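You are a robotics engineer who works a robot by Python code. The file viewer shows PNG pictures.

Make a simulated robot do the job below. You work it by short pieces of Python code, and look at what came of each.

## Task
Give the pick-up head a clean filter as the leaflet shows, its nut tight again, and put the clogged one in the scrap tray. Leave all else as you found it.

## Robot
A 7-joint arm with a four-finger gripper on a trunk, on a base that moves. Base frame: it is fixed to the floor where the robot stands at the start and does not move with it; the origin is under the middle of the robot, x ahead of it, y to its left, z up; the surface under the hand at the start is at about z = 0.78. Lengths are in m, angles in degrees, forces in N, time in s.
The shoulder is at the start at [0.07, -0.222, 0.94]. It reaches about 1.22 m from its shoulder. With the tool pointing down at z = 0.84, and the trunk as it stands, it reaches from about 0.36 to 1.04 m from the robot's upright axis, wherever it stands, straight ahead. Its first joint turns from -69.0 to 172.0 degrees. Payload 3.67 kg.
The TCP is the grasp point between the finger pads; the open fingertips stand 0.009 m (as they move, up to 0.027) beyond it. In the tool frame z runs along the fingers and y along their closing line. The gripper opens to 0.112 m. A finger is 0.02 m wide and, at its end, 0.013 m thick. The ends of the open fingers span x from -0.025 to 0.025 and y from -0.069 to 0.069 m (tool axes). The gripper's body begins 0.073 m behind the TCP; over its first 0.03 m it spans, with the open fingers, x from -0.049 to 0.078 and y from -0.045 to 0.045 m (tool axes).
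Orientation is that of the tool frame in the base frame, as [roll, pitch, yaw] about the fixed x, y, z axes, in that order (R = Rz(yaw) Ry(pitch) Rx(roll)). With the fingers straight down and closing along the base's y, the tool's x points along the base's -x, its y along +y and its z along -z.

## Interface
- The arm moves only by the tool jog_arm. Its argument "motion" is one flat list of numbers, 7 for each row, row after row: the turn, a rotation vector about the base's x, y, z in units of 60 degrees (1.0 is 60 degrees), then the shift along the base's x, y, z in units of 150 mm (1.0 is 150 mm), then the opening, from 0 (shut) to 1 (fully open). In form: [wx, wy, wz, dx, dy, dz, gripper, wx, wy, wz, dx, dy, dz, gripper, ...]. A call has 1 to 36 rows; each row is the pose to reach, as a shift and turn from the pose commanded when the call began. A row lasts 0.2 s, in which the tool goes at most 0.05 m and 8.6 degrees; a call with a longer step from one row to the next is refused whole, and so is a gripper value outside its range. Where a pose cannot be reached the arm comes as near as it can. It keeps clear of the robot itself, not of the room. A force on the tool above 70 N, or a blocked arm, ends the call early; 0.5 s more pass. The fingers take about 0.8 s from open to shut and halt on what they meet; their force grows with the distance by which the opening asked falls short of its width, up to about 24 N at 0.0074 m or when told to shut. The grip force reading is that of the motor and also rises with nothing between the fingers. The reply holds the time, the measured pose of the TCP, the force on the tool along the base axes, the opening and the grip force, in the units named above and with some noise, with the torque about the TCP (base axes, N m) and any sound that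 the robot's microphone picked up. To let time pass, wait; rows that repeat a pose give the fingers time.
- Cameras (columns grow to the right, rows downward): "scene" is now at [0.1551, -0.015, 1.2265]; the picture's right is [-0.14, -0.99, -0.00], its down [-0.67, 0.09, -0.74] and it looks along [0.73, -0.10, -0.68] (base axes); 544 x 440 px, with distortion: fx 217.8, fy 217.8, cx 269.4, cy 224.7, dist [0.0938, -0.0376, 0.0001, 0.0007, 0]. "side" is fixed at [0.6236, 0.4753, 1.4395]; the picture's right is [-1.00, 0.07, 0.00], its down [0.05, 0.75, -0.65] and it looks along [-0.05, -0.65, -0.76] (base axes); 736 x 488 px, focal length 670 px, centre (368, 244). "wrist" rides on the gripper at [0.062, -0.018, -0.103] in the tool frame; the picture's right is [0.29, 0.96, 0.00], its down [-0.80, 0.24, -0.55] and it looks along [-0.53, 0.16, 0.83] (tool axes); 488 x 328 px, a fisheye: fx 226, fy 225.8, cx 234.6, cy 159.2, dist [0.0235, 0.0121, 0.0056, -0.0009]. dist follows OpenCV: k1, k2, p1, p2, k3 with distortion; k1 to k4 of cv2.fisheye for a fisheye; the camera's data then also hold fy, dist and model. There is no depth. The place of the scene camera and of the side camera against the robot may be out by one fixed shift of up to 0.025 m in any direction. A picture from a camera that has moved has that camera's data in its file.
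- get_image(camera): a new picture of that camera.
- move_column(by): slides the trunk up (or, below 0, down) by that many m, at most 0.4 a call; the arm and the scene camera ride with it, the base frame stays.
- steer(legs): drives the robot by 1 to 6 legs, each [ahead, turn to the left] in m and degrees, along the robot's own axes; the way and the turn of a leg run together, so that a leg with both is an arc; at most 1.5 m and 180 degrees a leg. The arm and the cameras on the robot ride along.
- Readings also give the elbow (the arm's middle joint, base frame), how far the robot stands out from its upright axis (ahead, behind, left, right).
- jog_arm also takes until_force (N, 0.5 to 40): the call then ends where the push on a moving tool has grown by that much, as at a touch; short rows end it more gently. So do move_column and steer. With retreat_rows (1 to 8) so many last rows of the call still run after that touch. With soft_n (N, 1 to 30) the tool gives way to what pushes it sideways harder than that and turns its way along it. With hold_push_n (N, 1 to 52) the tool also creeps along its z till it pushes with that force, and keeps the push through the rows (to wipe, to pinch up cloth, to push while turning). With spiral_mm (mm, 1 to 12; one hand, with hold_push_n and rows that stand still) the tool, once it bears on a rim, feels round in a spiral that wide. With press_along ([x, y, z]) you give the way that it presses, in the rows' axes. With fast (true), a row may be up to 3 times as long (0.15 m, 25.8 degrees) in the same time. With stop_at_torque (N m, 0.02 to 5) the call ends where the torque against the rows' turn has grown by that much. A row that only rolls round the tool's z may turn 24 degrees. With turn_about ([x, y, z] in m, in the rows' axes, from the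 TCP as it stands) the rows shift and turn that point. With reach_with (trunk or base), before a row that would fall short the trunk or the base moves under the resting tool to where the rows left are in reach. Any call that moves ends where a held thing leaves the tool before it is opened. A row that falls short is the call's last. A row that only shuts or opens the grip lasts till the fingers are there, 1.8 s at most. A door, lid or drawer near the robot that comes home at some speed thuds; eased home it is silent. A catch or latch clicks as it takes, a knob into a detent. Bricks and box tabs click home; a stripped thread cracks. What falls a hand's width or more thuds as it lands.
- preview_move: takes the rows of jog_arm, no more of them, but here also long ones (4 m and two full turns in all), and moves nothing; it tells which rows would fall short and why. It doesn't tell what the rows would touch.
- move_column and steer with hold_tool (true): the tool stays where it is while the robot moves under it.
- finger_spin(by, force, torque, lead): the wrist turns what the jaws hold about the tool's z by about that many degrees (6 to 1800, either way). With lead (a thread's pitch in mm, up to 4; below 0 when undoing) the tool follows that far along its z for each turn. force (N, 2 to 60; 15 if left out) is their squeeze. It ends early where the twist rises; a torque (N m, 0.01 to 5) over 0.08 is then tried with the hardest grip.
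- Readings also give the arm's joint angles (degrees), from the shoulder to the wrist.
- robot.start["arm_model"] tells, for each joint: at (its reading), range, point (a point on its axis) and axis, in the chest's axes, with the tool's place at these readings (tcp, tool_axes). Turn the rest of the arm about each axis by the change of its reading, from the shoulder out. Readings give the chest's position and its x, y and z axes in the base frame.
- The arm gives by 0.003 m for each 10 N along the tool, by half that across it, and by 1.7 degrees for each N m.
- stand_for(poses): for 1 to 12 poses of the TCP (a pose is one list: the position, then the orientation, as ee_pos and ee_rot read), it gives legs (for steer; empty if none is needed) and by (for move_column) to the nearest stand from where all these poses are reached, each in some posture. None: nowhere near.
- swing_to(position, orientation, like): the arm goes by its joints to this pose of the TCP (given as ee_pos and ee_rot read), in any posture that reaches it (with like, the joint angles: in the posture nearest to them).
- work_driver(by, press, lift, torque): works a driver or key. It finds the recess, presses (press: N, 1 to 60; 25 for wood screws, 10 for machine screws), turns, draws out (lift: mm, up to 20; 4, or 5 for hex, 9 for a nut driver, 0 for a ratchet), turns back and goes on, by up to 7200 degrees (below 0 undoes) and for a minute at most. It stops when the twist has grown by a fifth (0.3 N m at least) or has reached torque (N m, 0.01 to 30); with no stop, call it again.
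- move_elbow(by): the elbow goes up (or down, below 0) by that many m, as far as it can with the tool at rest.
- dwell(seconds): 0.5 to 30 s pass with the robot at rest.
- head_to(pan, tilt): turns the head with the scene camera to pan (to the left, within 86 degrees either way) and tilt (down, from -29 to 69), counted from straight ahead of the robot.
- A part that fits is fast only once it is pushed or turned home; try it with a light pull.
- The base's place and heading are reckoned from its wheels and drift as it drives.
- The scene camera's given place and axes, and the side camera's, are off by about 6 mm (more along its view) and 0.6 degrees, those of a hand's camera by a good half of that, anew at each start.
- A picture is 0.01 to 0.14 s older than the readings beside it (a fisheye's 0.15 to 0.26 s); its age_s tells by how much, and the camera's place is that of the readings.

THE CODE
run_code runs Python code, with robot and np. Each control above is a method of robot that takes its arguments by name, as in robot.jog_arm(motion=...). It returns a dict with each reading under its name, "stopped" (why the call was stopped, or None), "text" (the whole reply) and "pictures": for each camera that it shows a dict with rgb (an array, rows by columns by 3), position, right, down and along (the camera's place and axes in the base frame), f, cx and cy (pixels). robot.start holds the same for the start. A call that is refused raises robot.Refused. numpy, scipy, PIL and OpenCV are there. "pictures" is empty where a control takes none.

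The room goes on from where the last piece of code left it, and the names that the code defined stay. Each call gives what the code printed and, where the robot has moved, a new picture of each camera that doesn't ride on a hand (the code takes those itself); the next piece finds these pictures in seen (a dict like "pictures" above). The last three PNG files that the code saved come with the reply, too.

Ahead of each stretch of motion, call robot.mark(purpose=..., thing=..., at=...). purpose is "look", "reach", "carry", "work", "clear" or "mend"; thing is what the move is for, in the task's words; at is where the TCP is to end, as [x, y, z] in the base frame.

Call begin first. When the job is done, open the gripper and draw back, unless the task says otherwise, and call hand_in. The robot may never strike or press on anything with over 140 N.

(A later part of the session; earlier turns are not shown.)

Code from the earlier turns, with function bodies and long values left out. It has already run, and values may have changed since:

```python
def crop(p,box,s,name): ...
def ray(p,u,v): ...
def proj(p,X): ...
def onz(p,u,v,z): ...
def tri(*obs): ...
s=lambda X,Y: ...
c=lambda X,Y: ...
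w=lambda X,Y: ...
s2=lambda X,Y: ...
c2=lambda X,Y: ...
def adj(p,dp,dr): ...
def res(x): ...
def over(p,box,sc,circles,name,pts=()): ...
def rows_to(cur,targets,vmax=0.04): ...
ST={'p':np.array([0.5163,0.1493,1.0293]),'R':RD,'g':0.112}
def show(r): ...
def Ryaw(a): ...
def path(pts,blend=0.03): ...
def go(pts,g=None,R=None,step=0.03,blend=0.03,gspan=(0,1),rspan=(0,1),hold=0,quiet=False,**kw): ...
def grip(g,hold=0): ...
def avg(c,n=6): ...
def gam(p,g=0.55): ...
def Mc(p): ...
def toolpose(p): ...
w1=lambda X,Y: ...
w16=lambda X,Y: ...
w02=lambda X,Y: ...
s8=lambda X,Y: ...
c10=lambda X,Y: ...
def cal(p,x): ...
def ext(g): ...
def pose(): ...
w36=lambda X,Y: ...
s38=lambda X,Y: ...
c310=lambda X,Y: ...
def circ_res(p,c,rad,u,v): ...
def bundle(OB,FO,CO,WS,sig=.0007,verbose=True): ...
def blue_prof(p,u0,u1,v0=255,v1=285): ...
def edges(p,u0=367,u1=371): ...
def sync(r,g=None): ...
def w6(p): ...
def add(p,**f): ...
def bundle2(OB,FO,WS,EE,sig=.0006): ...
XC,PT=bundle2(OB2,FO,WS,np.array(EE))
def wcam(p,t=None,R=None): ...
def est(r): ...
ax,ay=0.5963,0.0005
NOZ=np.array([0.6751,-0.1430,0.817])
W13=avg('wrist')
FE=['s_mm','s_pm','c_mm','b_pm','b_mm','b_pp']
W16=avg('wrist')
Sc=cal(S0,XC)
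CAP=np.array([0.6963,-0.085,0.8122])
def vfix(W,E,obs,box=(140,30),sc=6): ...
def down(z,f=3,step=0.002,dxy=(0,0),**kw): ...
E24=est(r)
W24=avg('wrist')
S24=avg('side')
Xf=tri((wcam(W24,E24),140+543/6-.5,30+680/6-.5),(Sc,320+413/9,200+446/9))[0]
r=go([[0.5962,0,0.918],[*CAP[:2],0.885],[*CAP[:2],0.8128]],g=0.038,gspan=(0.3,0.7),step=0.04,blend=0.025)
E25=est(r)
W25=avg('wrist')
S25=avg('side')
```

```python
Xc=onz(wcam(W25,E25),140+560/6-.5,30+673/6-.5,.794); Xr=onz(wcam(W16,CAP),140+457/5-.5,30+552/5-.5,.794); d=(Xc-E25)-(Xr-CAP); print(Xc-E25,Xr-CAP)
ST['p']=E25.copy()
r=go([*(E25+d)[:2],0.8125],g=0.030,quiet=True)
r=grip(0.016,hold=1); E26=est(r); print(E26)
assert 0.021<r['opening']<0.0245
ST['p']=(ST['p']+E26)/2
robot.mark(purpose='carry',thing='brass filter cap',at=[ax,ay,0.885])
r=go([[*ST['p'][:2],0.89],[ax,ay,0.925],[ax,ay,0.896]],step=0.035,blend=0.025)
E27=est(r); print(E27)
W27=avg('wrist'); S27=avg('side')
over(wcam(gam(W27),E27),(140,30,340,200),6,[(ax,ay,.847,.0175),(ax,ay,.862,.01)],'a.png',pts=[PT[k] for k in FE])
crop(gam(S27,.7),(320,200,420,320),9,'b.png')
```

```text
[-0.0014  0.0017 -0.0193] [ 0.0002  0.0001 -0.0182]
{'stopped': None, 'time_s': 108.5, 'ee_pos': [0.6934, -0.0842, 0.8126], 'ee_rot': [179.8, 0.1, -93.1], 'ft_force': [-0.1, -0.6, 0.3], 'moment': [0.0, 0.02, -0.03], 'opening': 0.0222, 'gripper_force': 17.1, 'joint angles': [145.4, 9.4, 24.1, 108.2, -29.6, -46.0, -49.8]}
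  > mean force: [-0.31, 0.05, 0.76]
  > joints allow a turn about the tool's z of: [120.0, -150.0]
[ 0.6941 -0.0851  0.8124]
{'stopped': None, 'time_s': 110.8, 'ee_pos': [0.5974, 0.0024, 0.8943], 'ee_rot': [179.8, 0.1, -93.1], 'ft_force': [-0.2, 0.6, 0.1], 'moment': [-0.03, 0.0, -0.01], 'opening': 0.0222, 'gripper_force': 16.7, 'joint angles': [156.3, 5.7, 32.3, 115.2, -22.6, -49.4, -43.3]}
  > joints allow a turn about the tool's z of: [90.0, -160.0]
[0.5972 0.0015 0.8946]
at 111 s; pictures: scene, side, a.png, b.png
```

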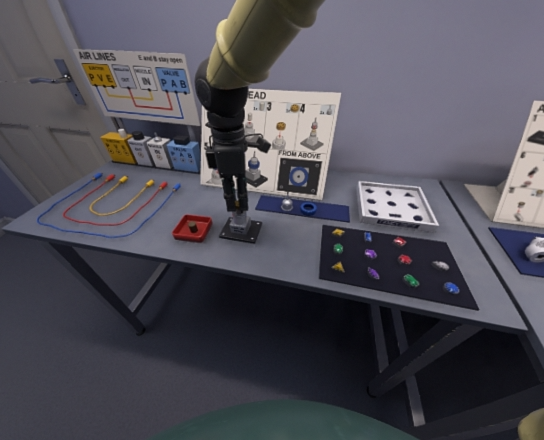

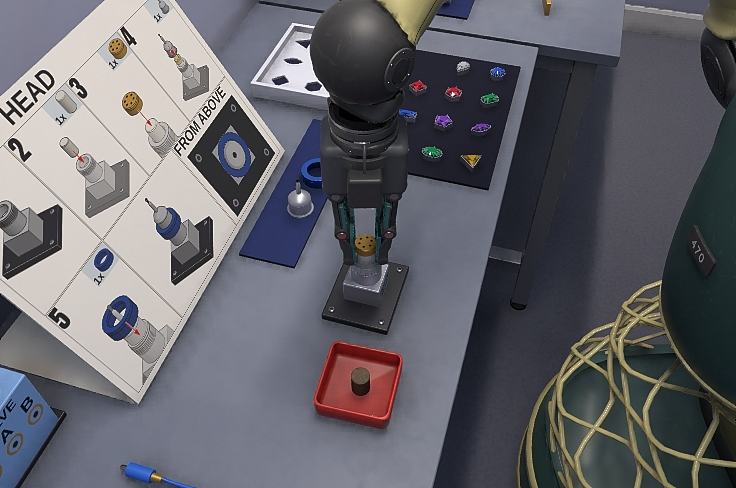

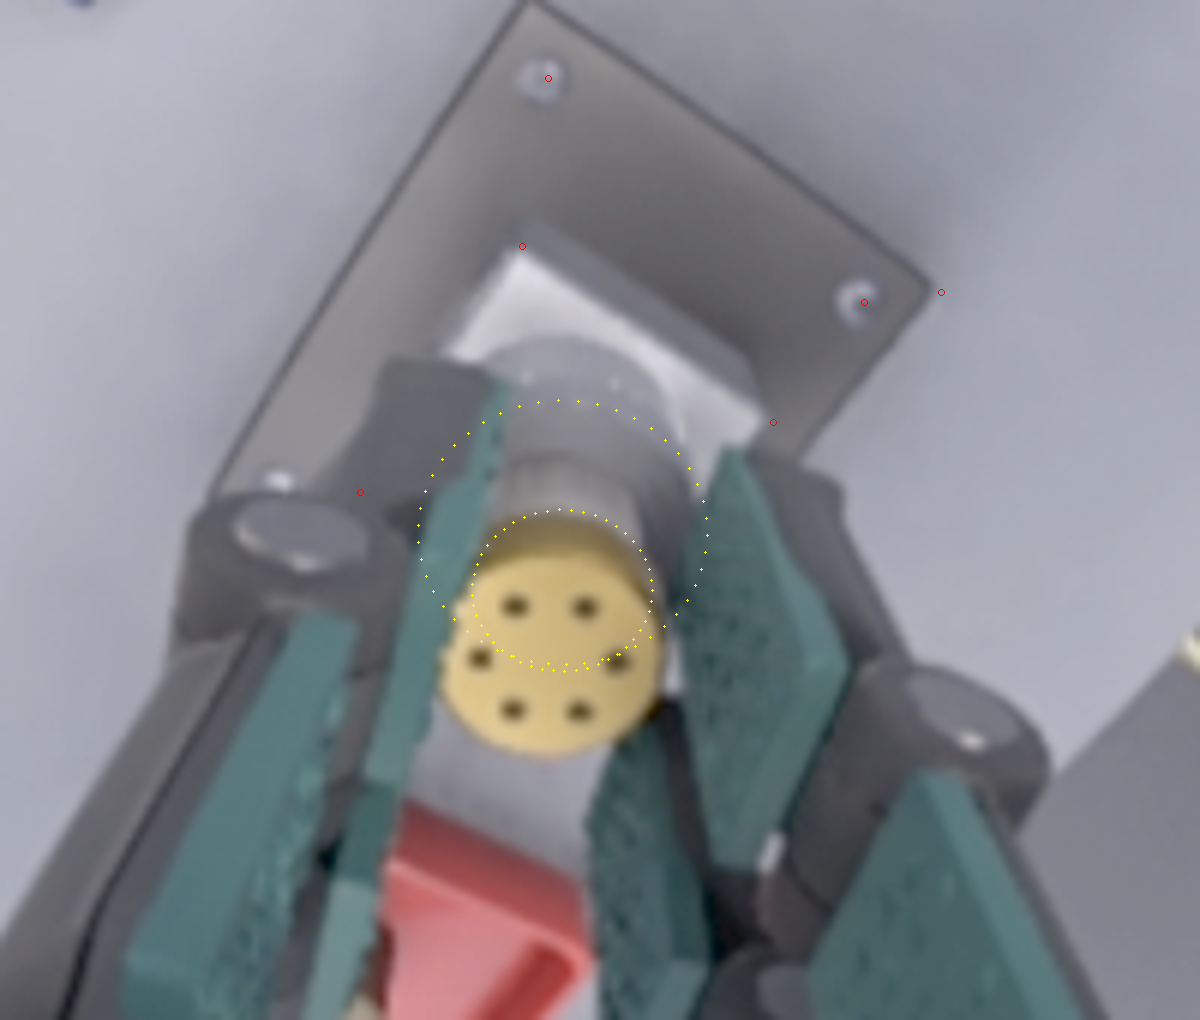

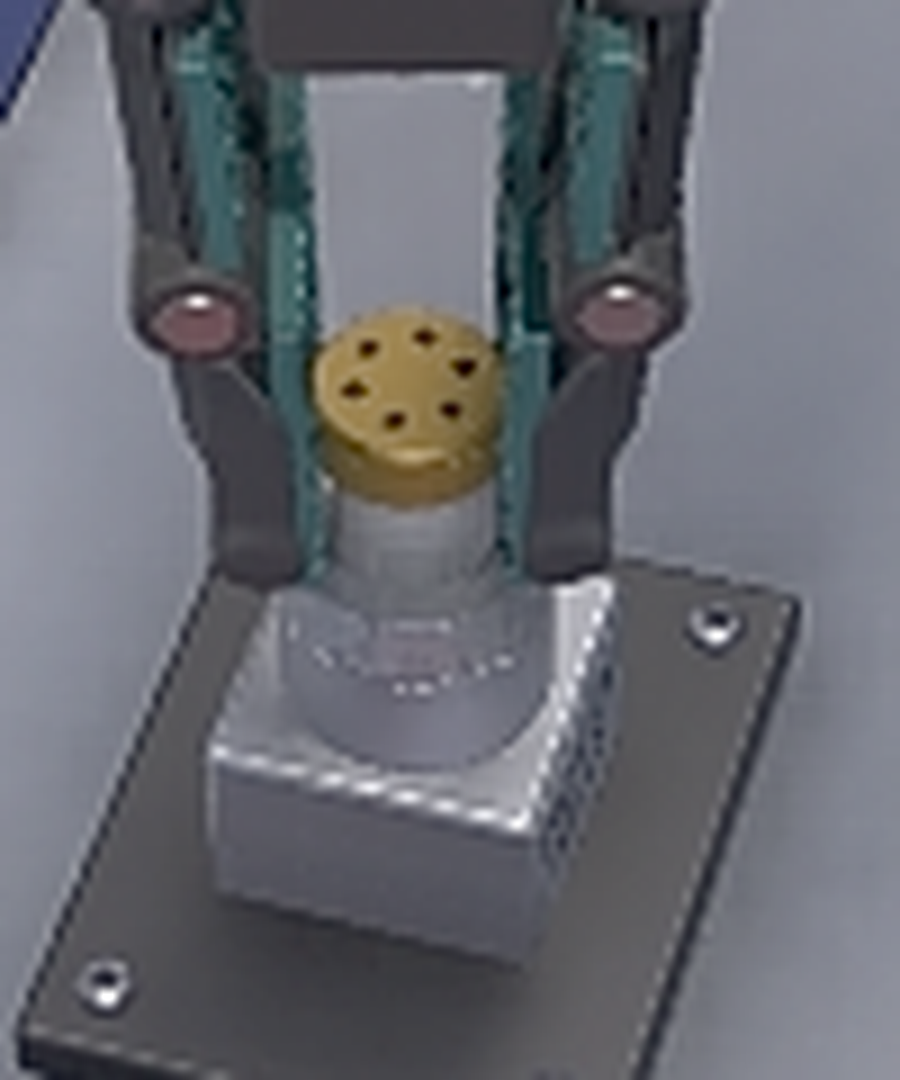

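```python
t=vfix(W27,E27,dict(s_pm=(541,80),s_mm=(858,302),c_mm=(936,290),b_pm=(519,248),b_mm=(768,420)))
Xc=tri((wcam(W27,t),140+548.5/6-.5,30+660/6-.5),(Sc,320+409.5/9,200+378.5/9))[0]; print(t,Xc)
t13=vfix(W13,np.array([0.5963,0.0007,0.8852]),dict(s_pm=(535,86),s_mm=(865,318),c_mm=(947,305),b_pm=(509,265),b_mm=(774,443)))
print(t13,tri((wcam(W13,t13),140+542/6-.5,30+654.5/6-.5),(Sc,320+408/9,200+420/9))[0])
print('filter top',onz(Sc,335+375/12,212+446/12,.862))
```

```text
[0.5965 0.0012 0.8952] [0.5967 0.0019 0.8755]
[0.5963 0.0011 0.8854] [0.597  0.0008 0.8665]
filter top [0.5959 0.0006 0.862 ]
at 111 s; pictures: none, as the robot has not moved
```

```python
ST['p']=t.copy()
r=down(0.881,4.0,step=0.0012,dxy=(-0.0008,-0.0012)); E28=est(r); print(E28)
W28=avg('wrist'); S28=avg('side')
over(wcam(gam(W28),E28),(140,30,340,200),6,[(ax,ay,.847,.0175),(ax,ay,.8663,.0123)],'a.png',pts=[PT[k] for k in FE])
crop(gam(S28,.7),(320,200,420,320),9,'b.png')
```

```text
{'stopped': "stopped in row 12: the force on the tool changed by as much as was asked; the commanded pose now lies on the row's line, as far along as the tool got", 'time_s': 113.7, 'ee_pos': [0.5971, 0.002, 0.8853], 'ee_rot': [179.8, 0.1, -93.1], 'ft_force': [0.2, -0.4, 1.3], 'moment': [-0.03, 0.0, -0.02], 'opening': 0.0222, 'gripper_force': 16.7, 'joint angles': [155.8, 5.4, 32.0, 115.7, -22.9, -48.3, -43.1]}
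  > joints allow a turn about the tool's z of: [90.0, -160.0]
  > stopped in row 12: the force on the tool changed by as much as was asked; the commanded pose now lies on the row's line, as far along as the tool got
[0.5961 0.0008 0.8856]
at 114 s; pictures: scene, side, a.png, b.png
```

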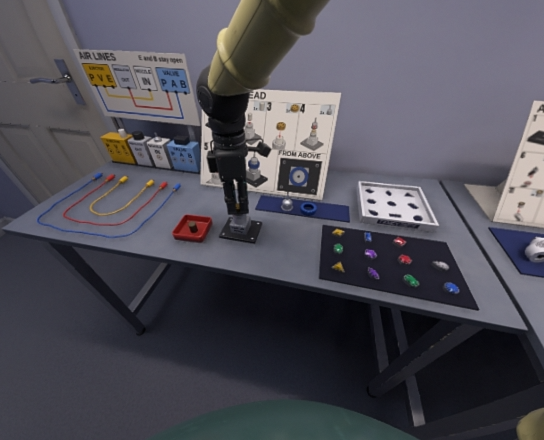

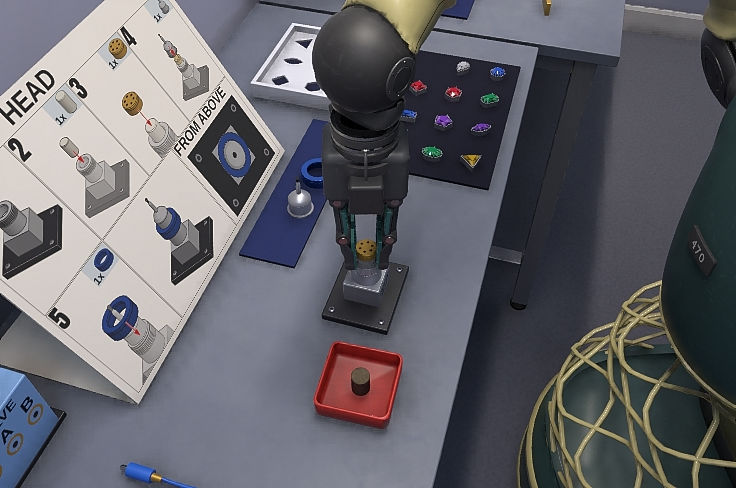

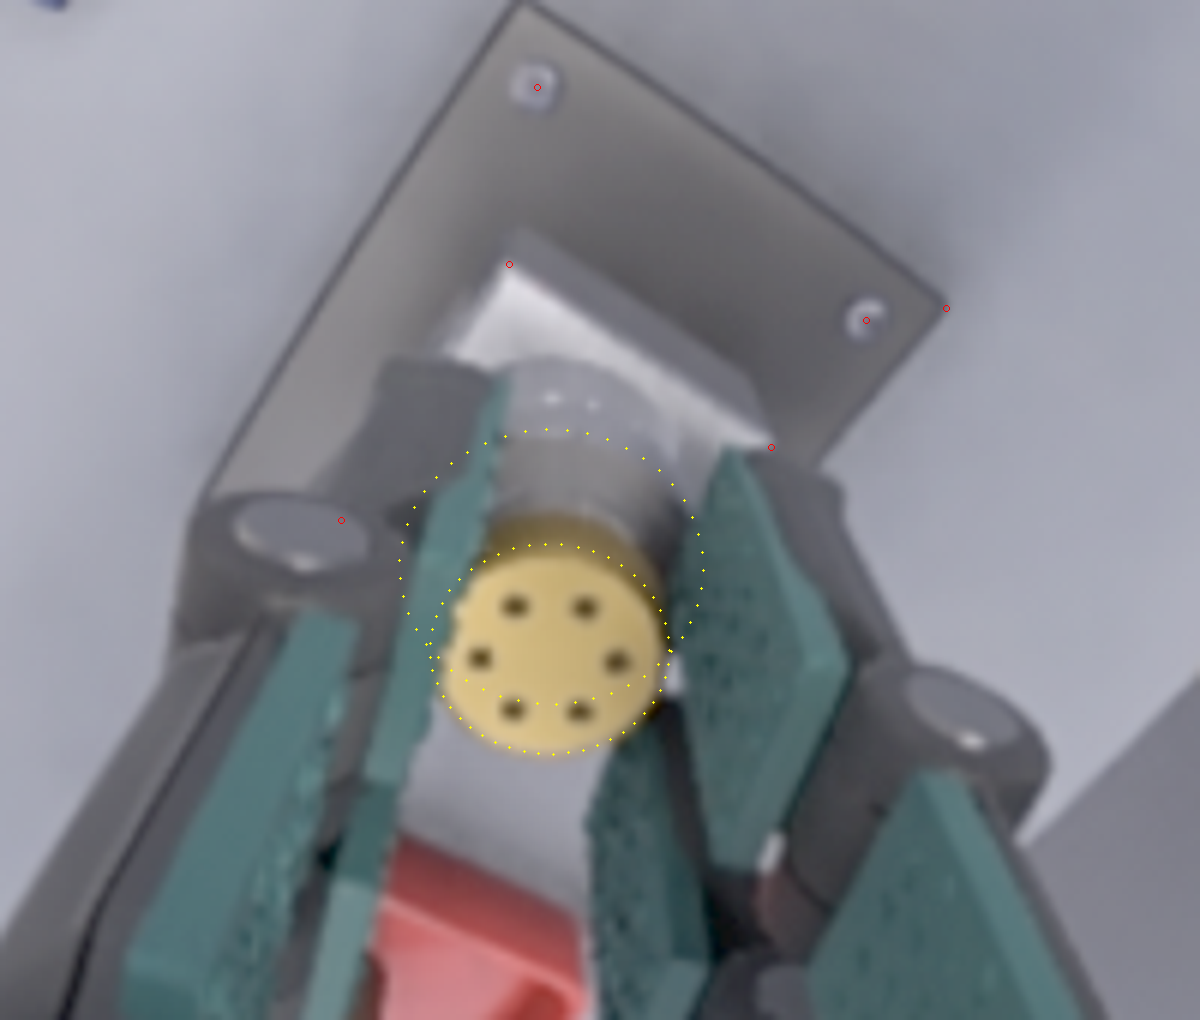

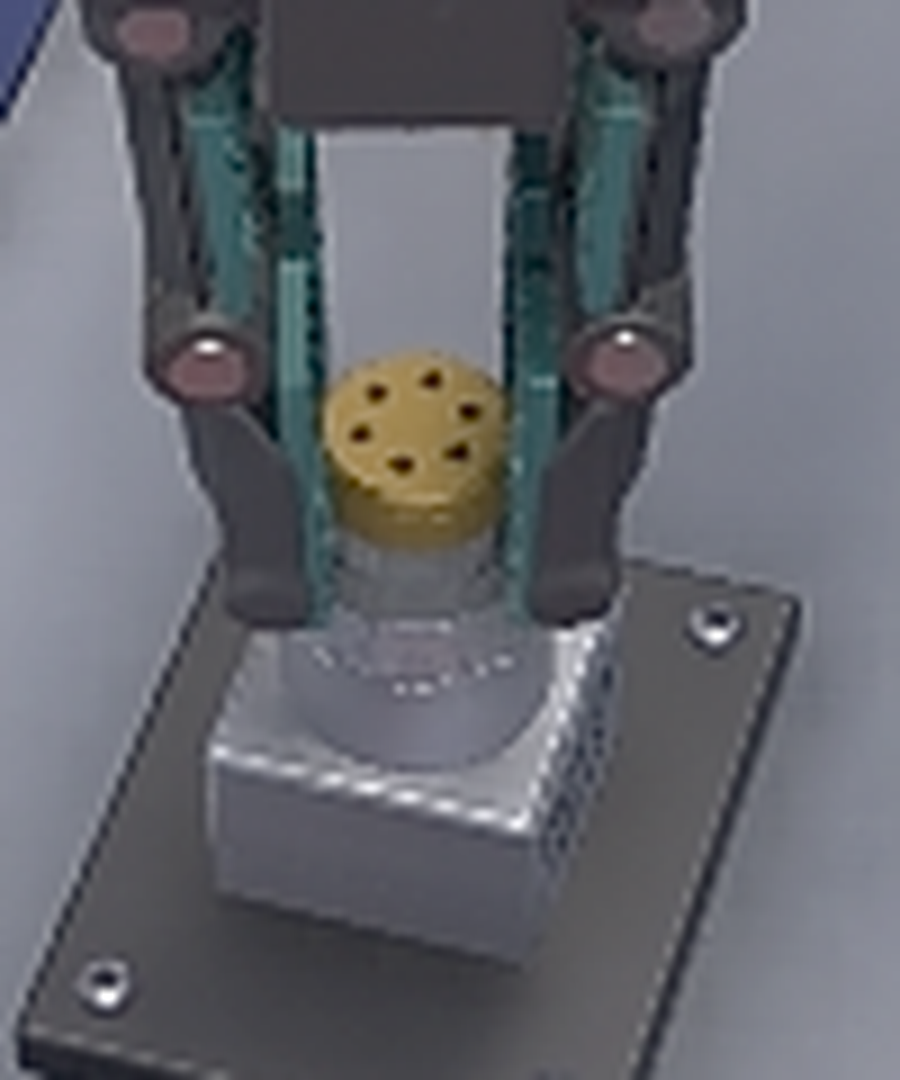

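```python
ztip=0.9044-0.064
dn=onz(wcam(W25,E25),140+1140/6-.5,30+295/6-.5,ztip)-onz(wcam(W16,CAP),140+937/5-.5,30+222/5-.5,ztip); print(dn)
N2=NOZ+[-0.001,0.0004,0.0005]
ST['p']=np.array([0.5960,0.0008,0.8856])
robot.mark(purpose='clear',thing='brass filter cap',at=[ax,ay,0.915])
r=go(ST['p']+[0,0,.0003],g=0.037,quiet=True)
robot.mark(purpose='reach',thing='nozzle',at=list(N2))
r=go([[0.596,0.0008,0.922],[*N2[:2],0.905],N2],g=0.043,gspan=(0.2,0.6),step=0.04,blend=0.025)
E29=est(r); print(E29)
W29=avg('wrist'); S29=avg('side')
crop(gam(W29),(140,50,340,220),6,'a.png')
crop(gam(S29,.7),(250,140,350,240),8,'b.png')
over(cal(gam(S29,.8),XC),(335,212,400,305),12,[(ax,ay,.847,.0172),(ax,ay,.8663,.0123)],'c.png')
```

```text
[-0.0018 -0.0004  0.    ]
{'stopped': None, 'time_s': 116.5, 'ee_pos': [0.6748, -0.1429, 0.8175], 'ee_rot': [179.9, 0.1, -93.2], 'ft_force': [-0.6, 0.4, -0.1], 'moment': [0.01, 0.01, 0.01], 'opening': 0.0428, 'gripper_force': 0.1, 'joint angles': [148.5, 13.8, 20.3, 112.4, -31.5, -45.2, -52.4]}
  > joints allow a turn about the tool's z of: [130.0, -140.0]
[ 0.6752 -0.1433  0.8171]
at 116 s; pictures: scene, side, a.png, b.png, c.png
```

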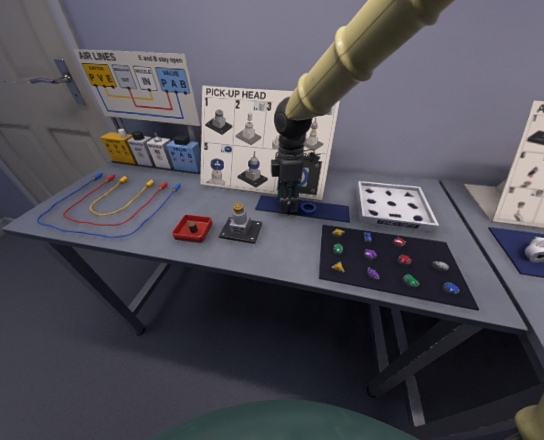

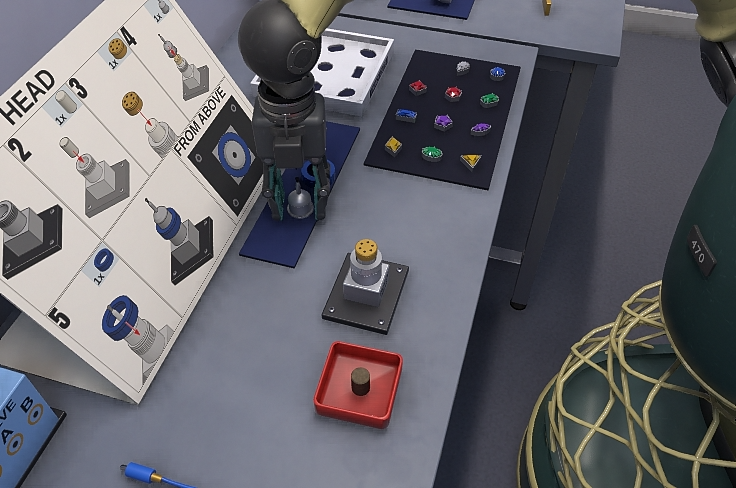

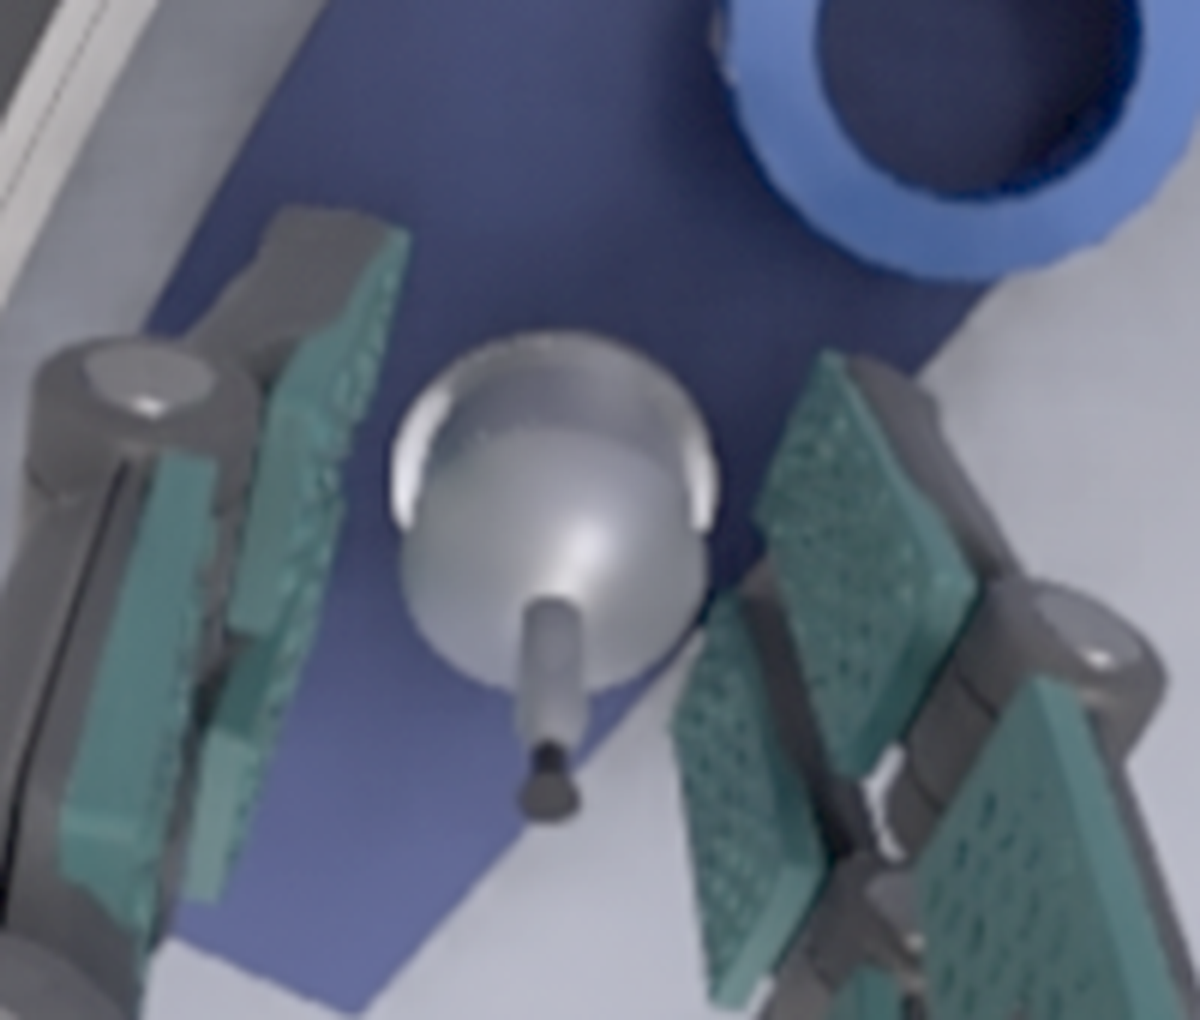

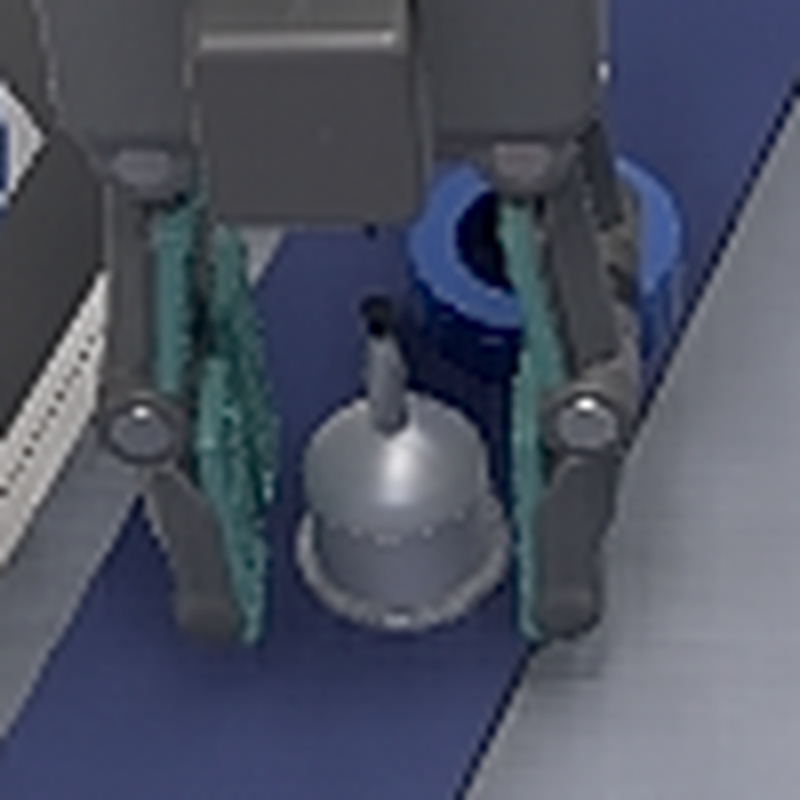

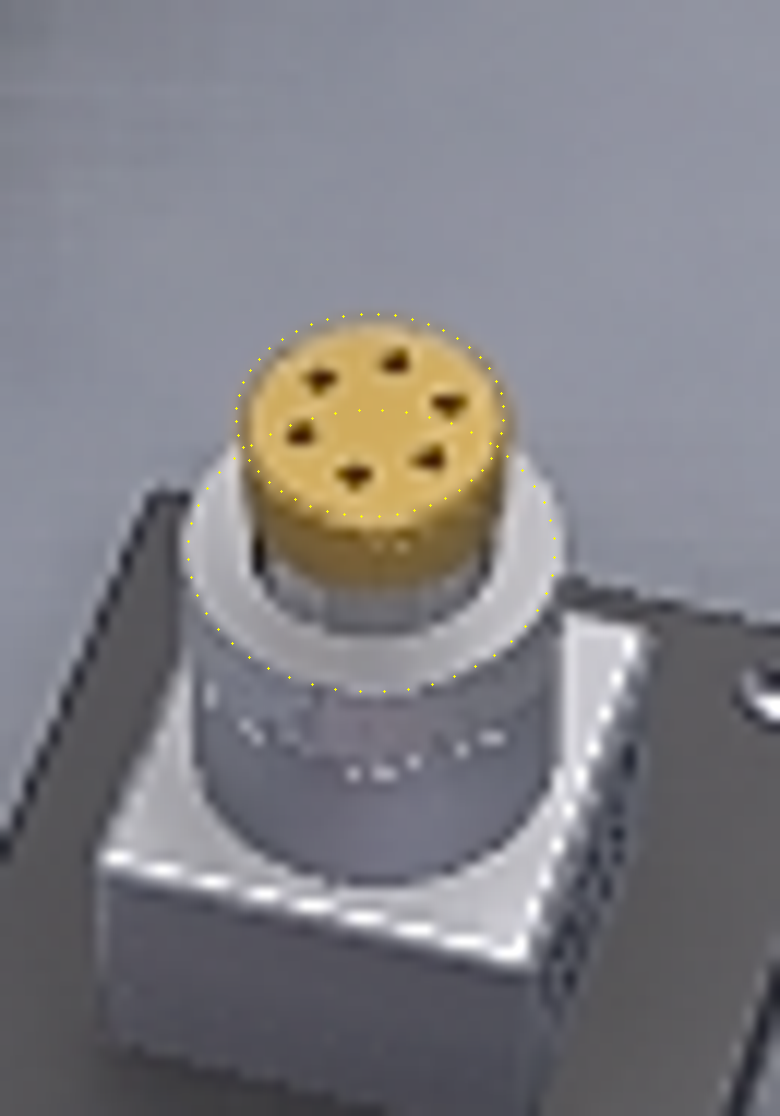

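```python
ST['p']=(ST['p']+E29)/2
r=grip(0.021,hold=1)
assert 0.027<r['opening']<0.030
robot.mark(purpose='carry',thing='nozzle',at=[ax,ay,0.8815])
r=go([[*ST['p'][:2],0.89],[0.596,0.0008,0.935],[0.596,0.0008,0.9058]],step=0.035,blend=0.025)
E30=est(r); print(E30)
W30=avg('wrist'); S30=avg('side')
over(wcam(gam(W30),E30),(140,30,340,200),6,[(ax,ay,.847,.0175)],'a.png',pts=[PT[k] for k in FE])
crop(gam(S30,.7),(320,190,420,310),9,'b.png')
```

```text
{'stopped': None, 'time_s': 117.2, 'ee_pos': [0.6748, -0.1424, 0.8177], 'ee_rot': [-180.0, 0.0, -93.1], 'ft_force': [-0.7, -0.5, 0.8], 'moment': [0.05, -0.01, 0.0], 'opening': 0.0283, 'gripper_force': 18.8, 'joint angles': [148.5, 13.8, 20.4, 112.4, -31.5, -45.3, -52.4]}
  > mean force: [-0.54, -0.15, 0.7]
  > joints allow a turn about the tool's z of: [130.0, -140.0]
{'stopped': None, 'time_s': 119.6, 'ee_pos': [0.5946, 0.0038, 0.906], 'ee_rot': [179.9, 0.0, -93.1], 'ft_force': [0.0, -0.1, -0.5], 'moment': [0.0, 0.01, 0.01], 'opening': 0.0283, 'gripper_force': 19.3, 'joint angles': [157.3, 5.7, 32.4, 114.8, -21.4, -50.5, -44.0]}
  > joints allow a turn about the tool's z of: [90.0, -160.0]
[0.5944 0.0033 0.9064]
at 120 s; pictures: scene, side, a.png, b.png
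```

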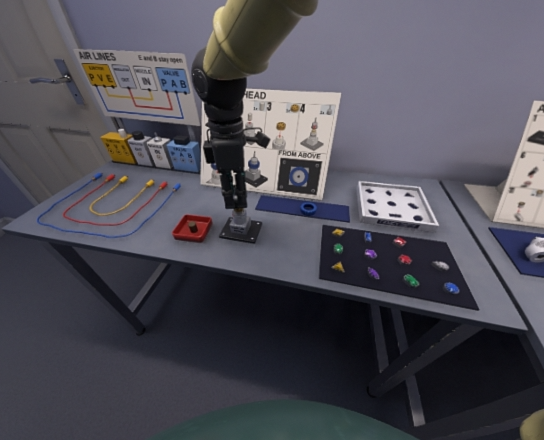

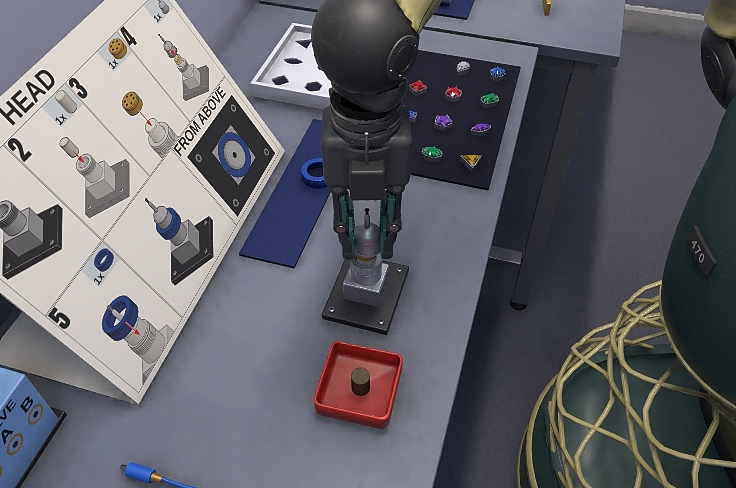

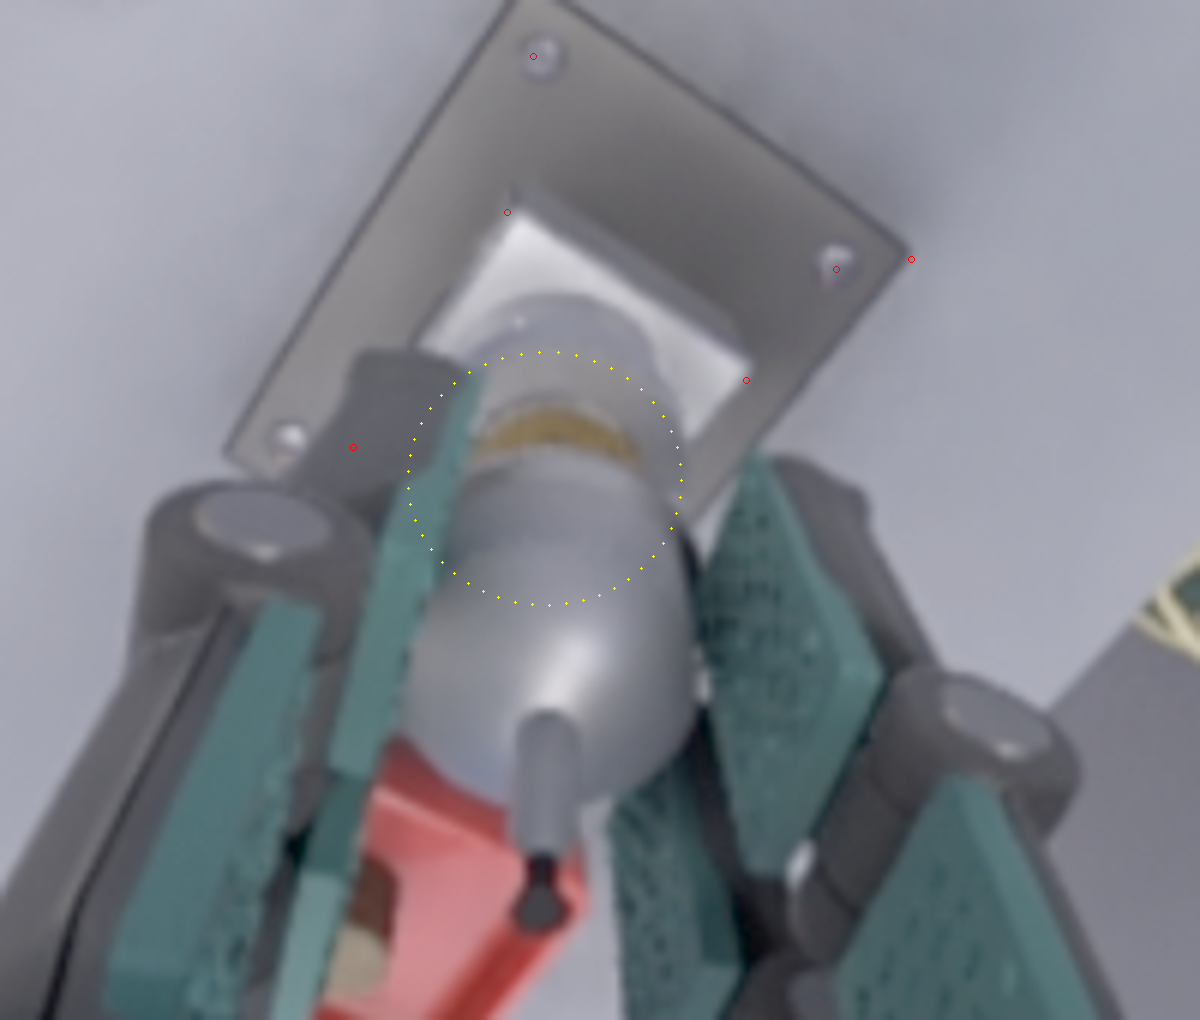

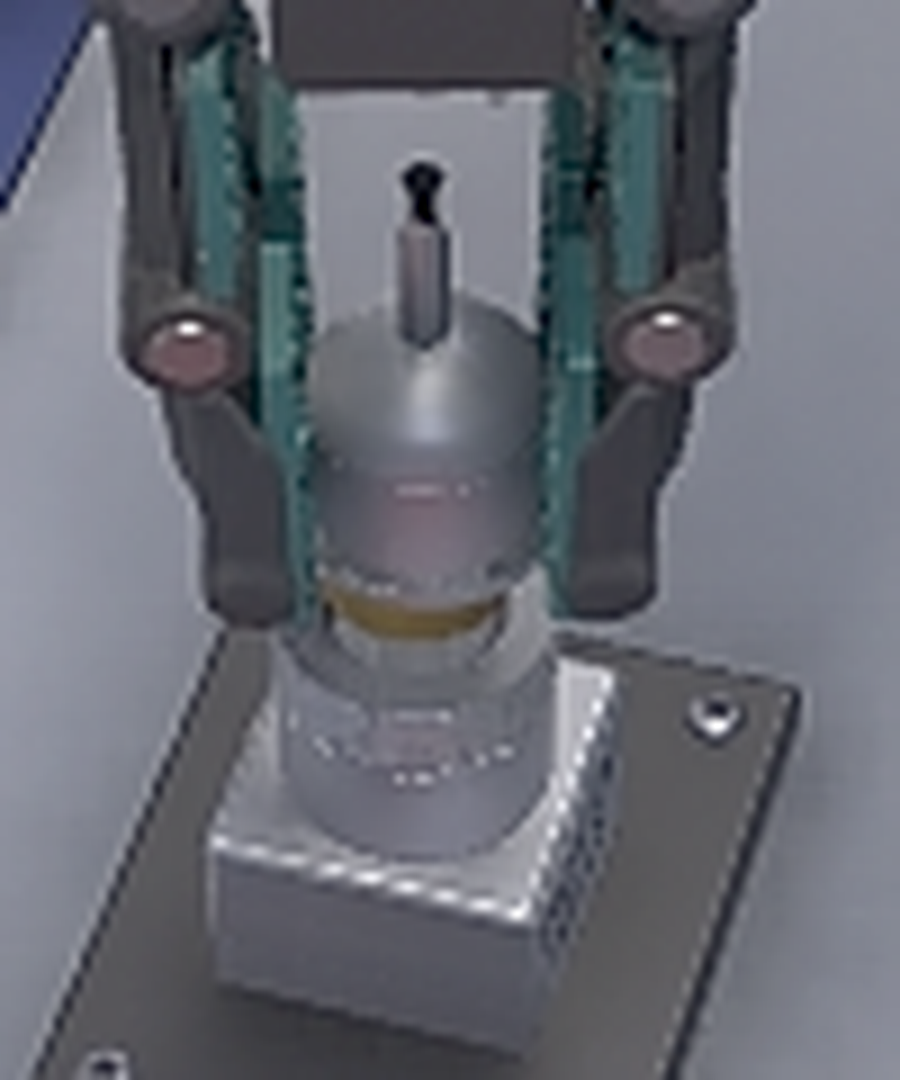

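```python
t=vfix(W30,E30,dict(s_pm=(541,57),s_mm=(836,264),c_mm=(913,254),b_pm=(517,210),b_mm=(751,372),s_pp=(290,438),c_pp=(221,455)))
Xn=tri((wcam(W30,t),140+541/6-.5,30+911/6-.5),(Sc,320+424/9,190+177/9))[0]; print(t,Xn)
ST['p']=t.copy(); cur=(t[:2]+Xn[:2])/2; d=np.array([0.5961,0.0008])-cur; print(d)
r=go(t+[*d,-0.003],step=0.005); E31=est(r); print(E31)
W31=avg('wrist'); S31=avg('side')
over(wcam(gam(W31),E31),(140,30,340,200),6,[(ax,ay,.847,.0175)],'a.png',pts=[PT[k] for k in FE+['s_pp','c_pp']])
crop(gam(S31,.7),(320,190,420,310),9,'b.png')
```

```text
[0.5953 0.0039 0.9089] [0.5952 0.005  0.9292]
[ 0.0009 -0.0036]
{'stopped': None, 'time_s': 120.4, 'ee_pos': [0.5965, -0.0026, 0.9044], 'ee_rot': [-179.9, 0.1, -93.2], 'ft_force': [0.5, 0.3, -0.3], 'moment': [0.02, -0.01, 0.01], 'opening': 0.0283, 'gripper_force': 18.5, 'joint angles': [157.2, 6.0, 31.9, 115.1, -21.8, -50.1, -44.3]}
  > joints allow a turn about the tool's z of: [90.0, -160.0]
[ 0.596  -0.0028  0.9042]
at 120 s; pictures: scene, side, a.png, b.png
```

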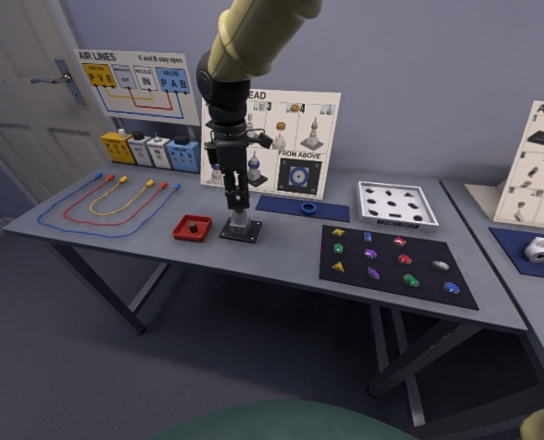

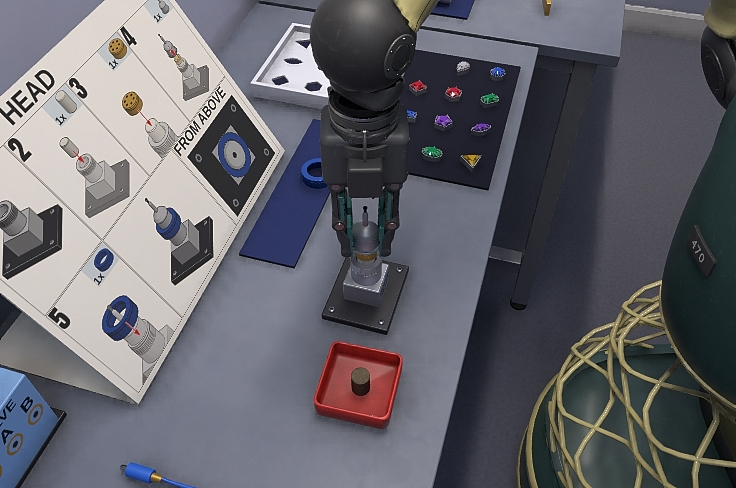

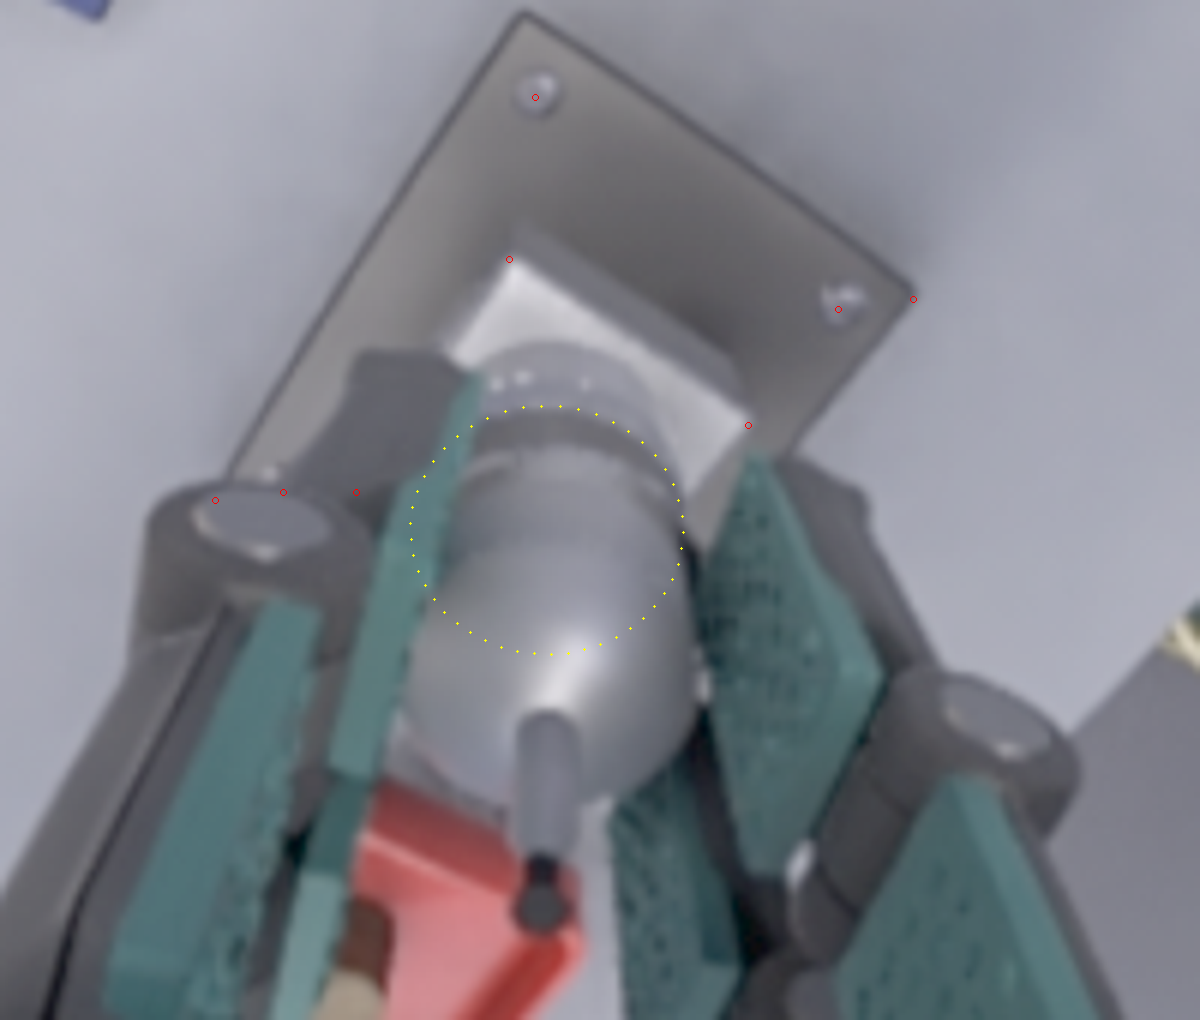

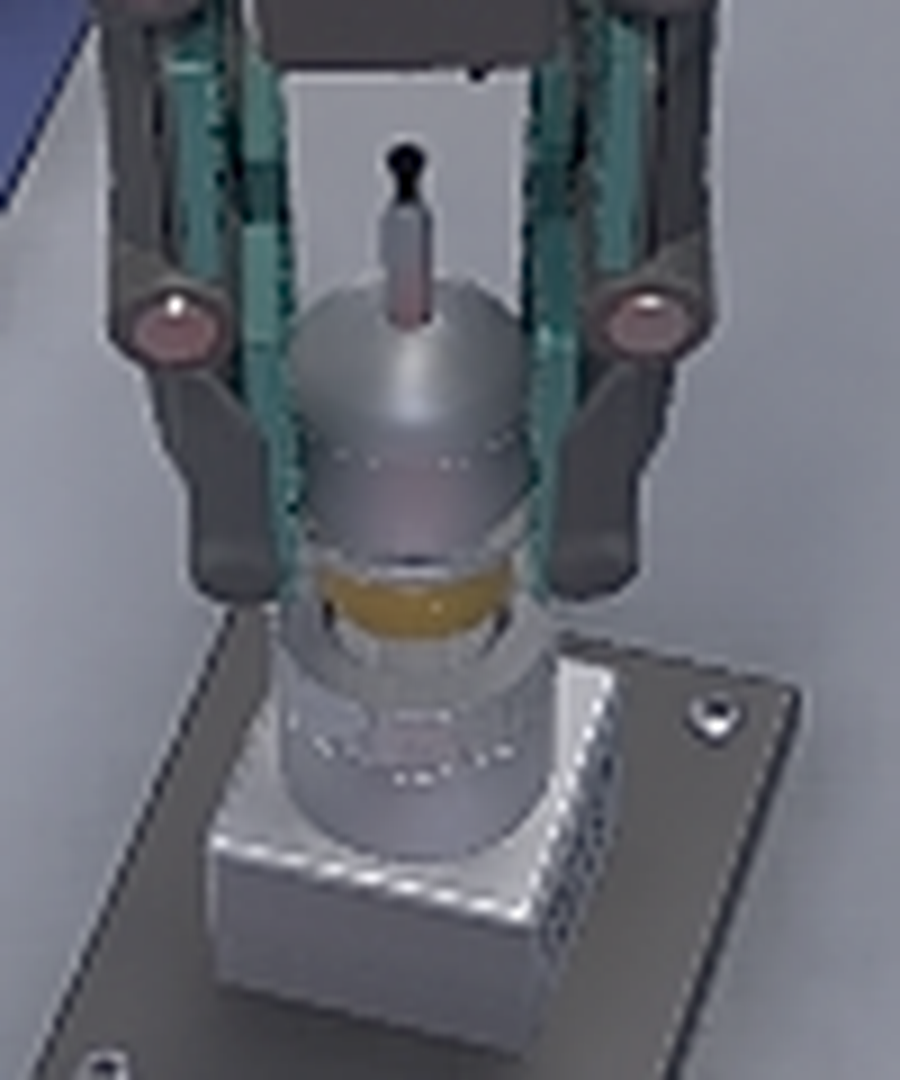

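```python
t=vfix(W31,E31,dict(s_pm=(539,93),s_mm=(842,303),c_mm=(919,293),b_pm=(514,255),b_mm=(753,421)))
Xn=tri((wcam(W31,t),140+541/6-.5,30+911/6-.5),(Sc,320+406/9,190+158/9))[0]; print(t,Xn)
ST['p']=t.copy(); cur=(t[:2]+Xn[:2])/2; d=np.array([0.5961,0.0008])-cur; print(d)
r=down(0.877,4.0,step=0.0013,dxy=tuple(d*0.85)); E32=est(r); print(E32)
W32=avg('wrist'); S32=avg('side')
over(wcam(gam(W32),E32),(140,30,340,200),6,[(ax,ay,.847,.0175)],'a.png',pts=[PT[k] for k in FE+['tip']])
crop(gam(S32,.7),(320,200,420,320),9,'b.png')
```

```text
[ 0.5964 -0.0019  0.9042] [ 0.5966 -0.0017  0.9257]
[-0.0004  0.0026]
{'stopped': "stopped in row 18: the force on the tool changed by as much as was asked; the commanded pose now lies on the row's line, as far along as the tool got", 'time_s': 124.5, 'ee_pos': [0.5953, -0.0019, 0.8842], 'ee_rot': [-179.9, 0.1, -93.2], 'ft_force': [0.4, -0.7, 0.9], 'moment': [-0.05, -0.03, -0.01], 'opening': 0.0283, 'gripper_force': 18.3, 'joint angles': [156.0, 5.2, 31.4, 115.9, -22.3, -47.8, -43.8]}
  > joints allow a turn about the tool's z of: [90.0, -160.0]
  > stopped in row 18: the force on the tool changed by as much as was asked; the commanded pose now lies on the row's line, as far along as the tool got
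[ 0.5953 -0.0028  0.8835]
at 125 s; pictures: scene, side, a.png, b.png
```

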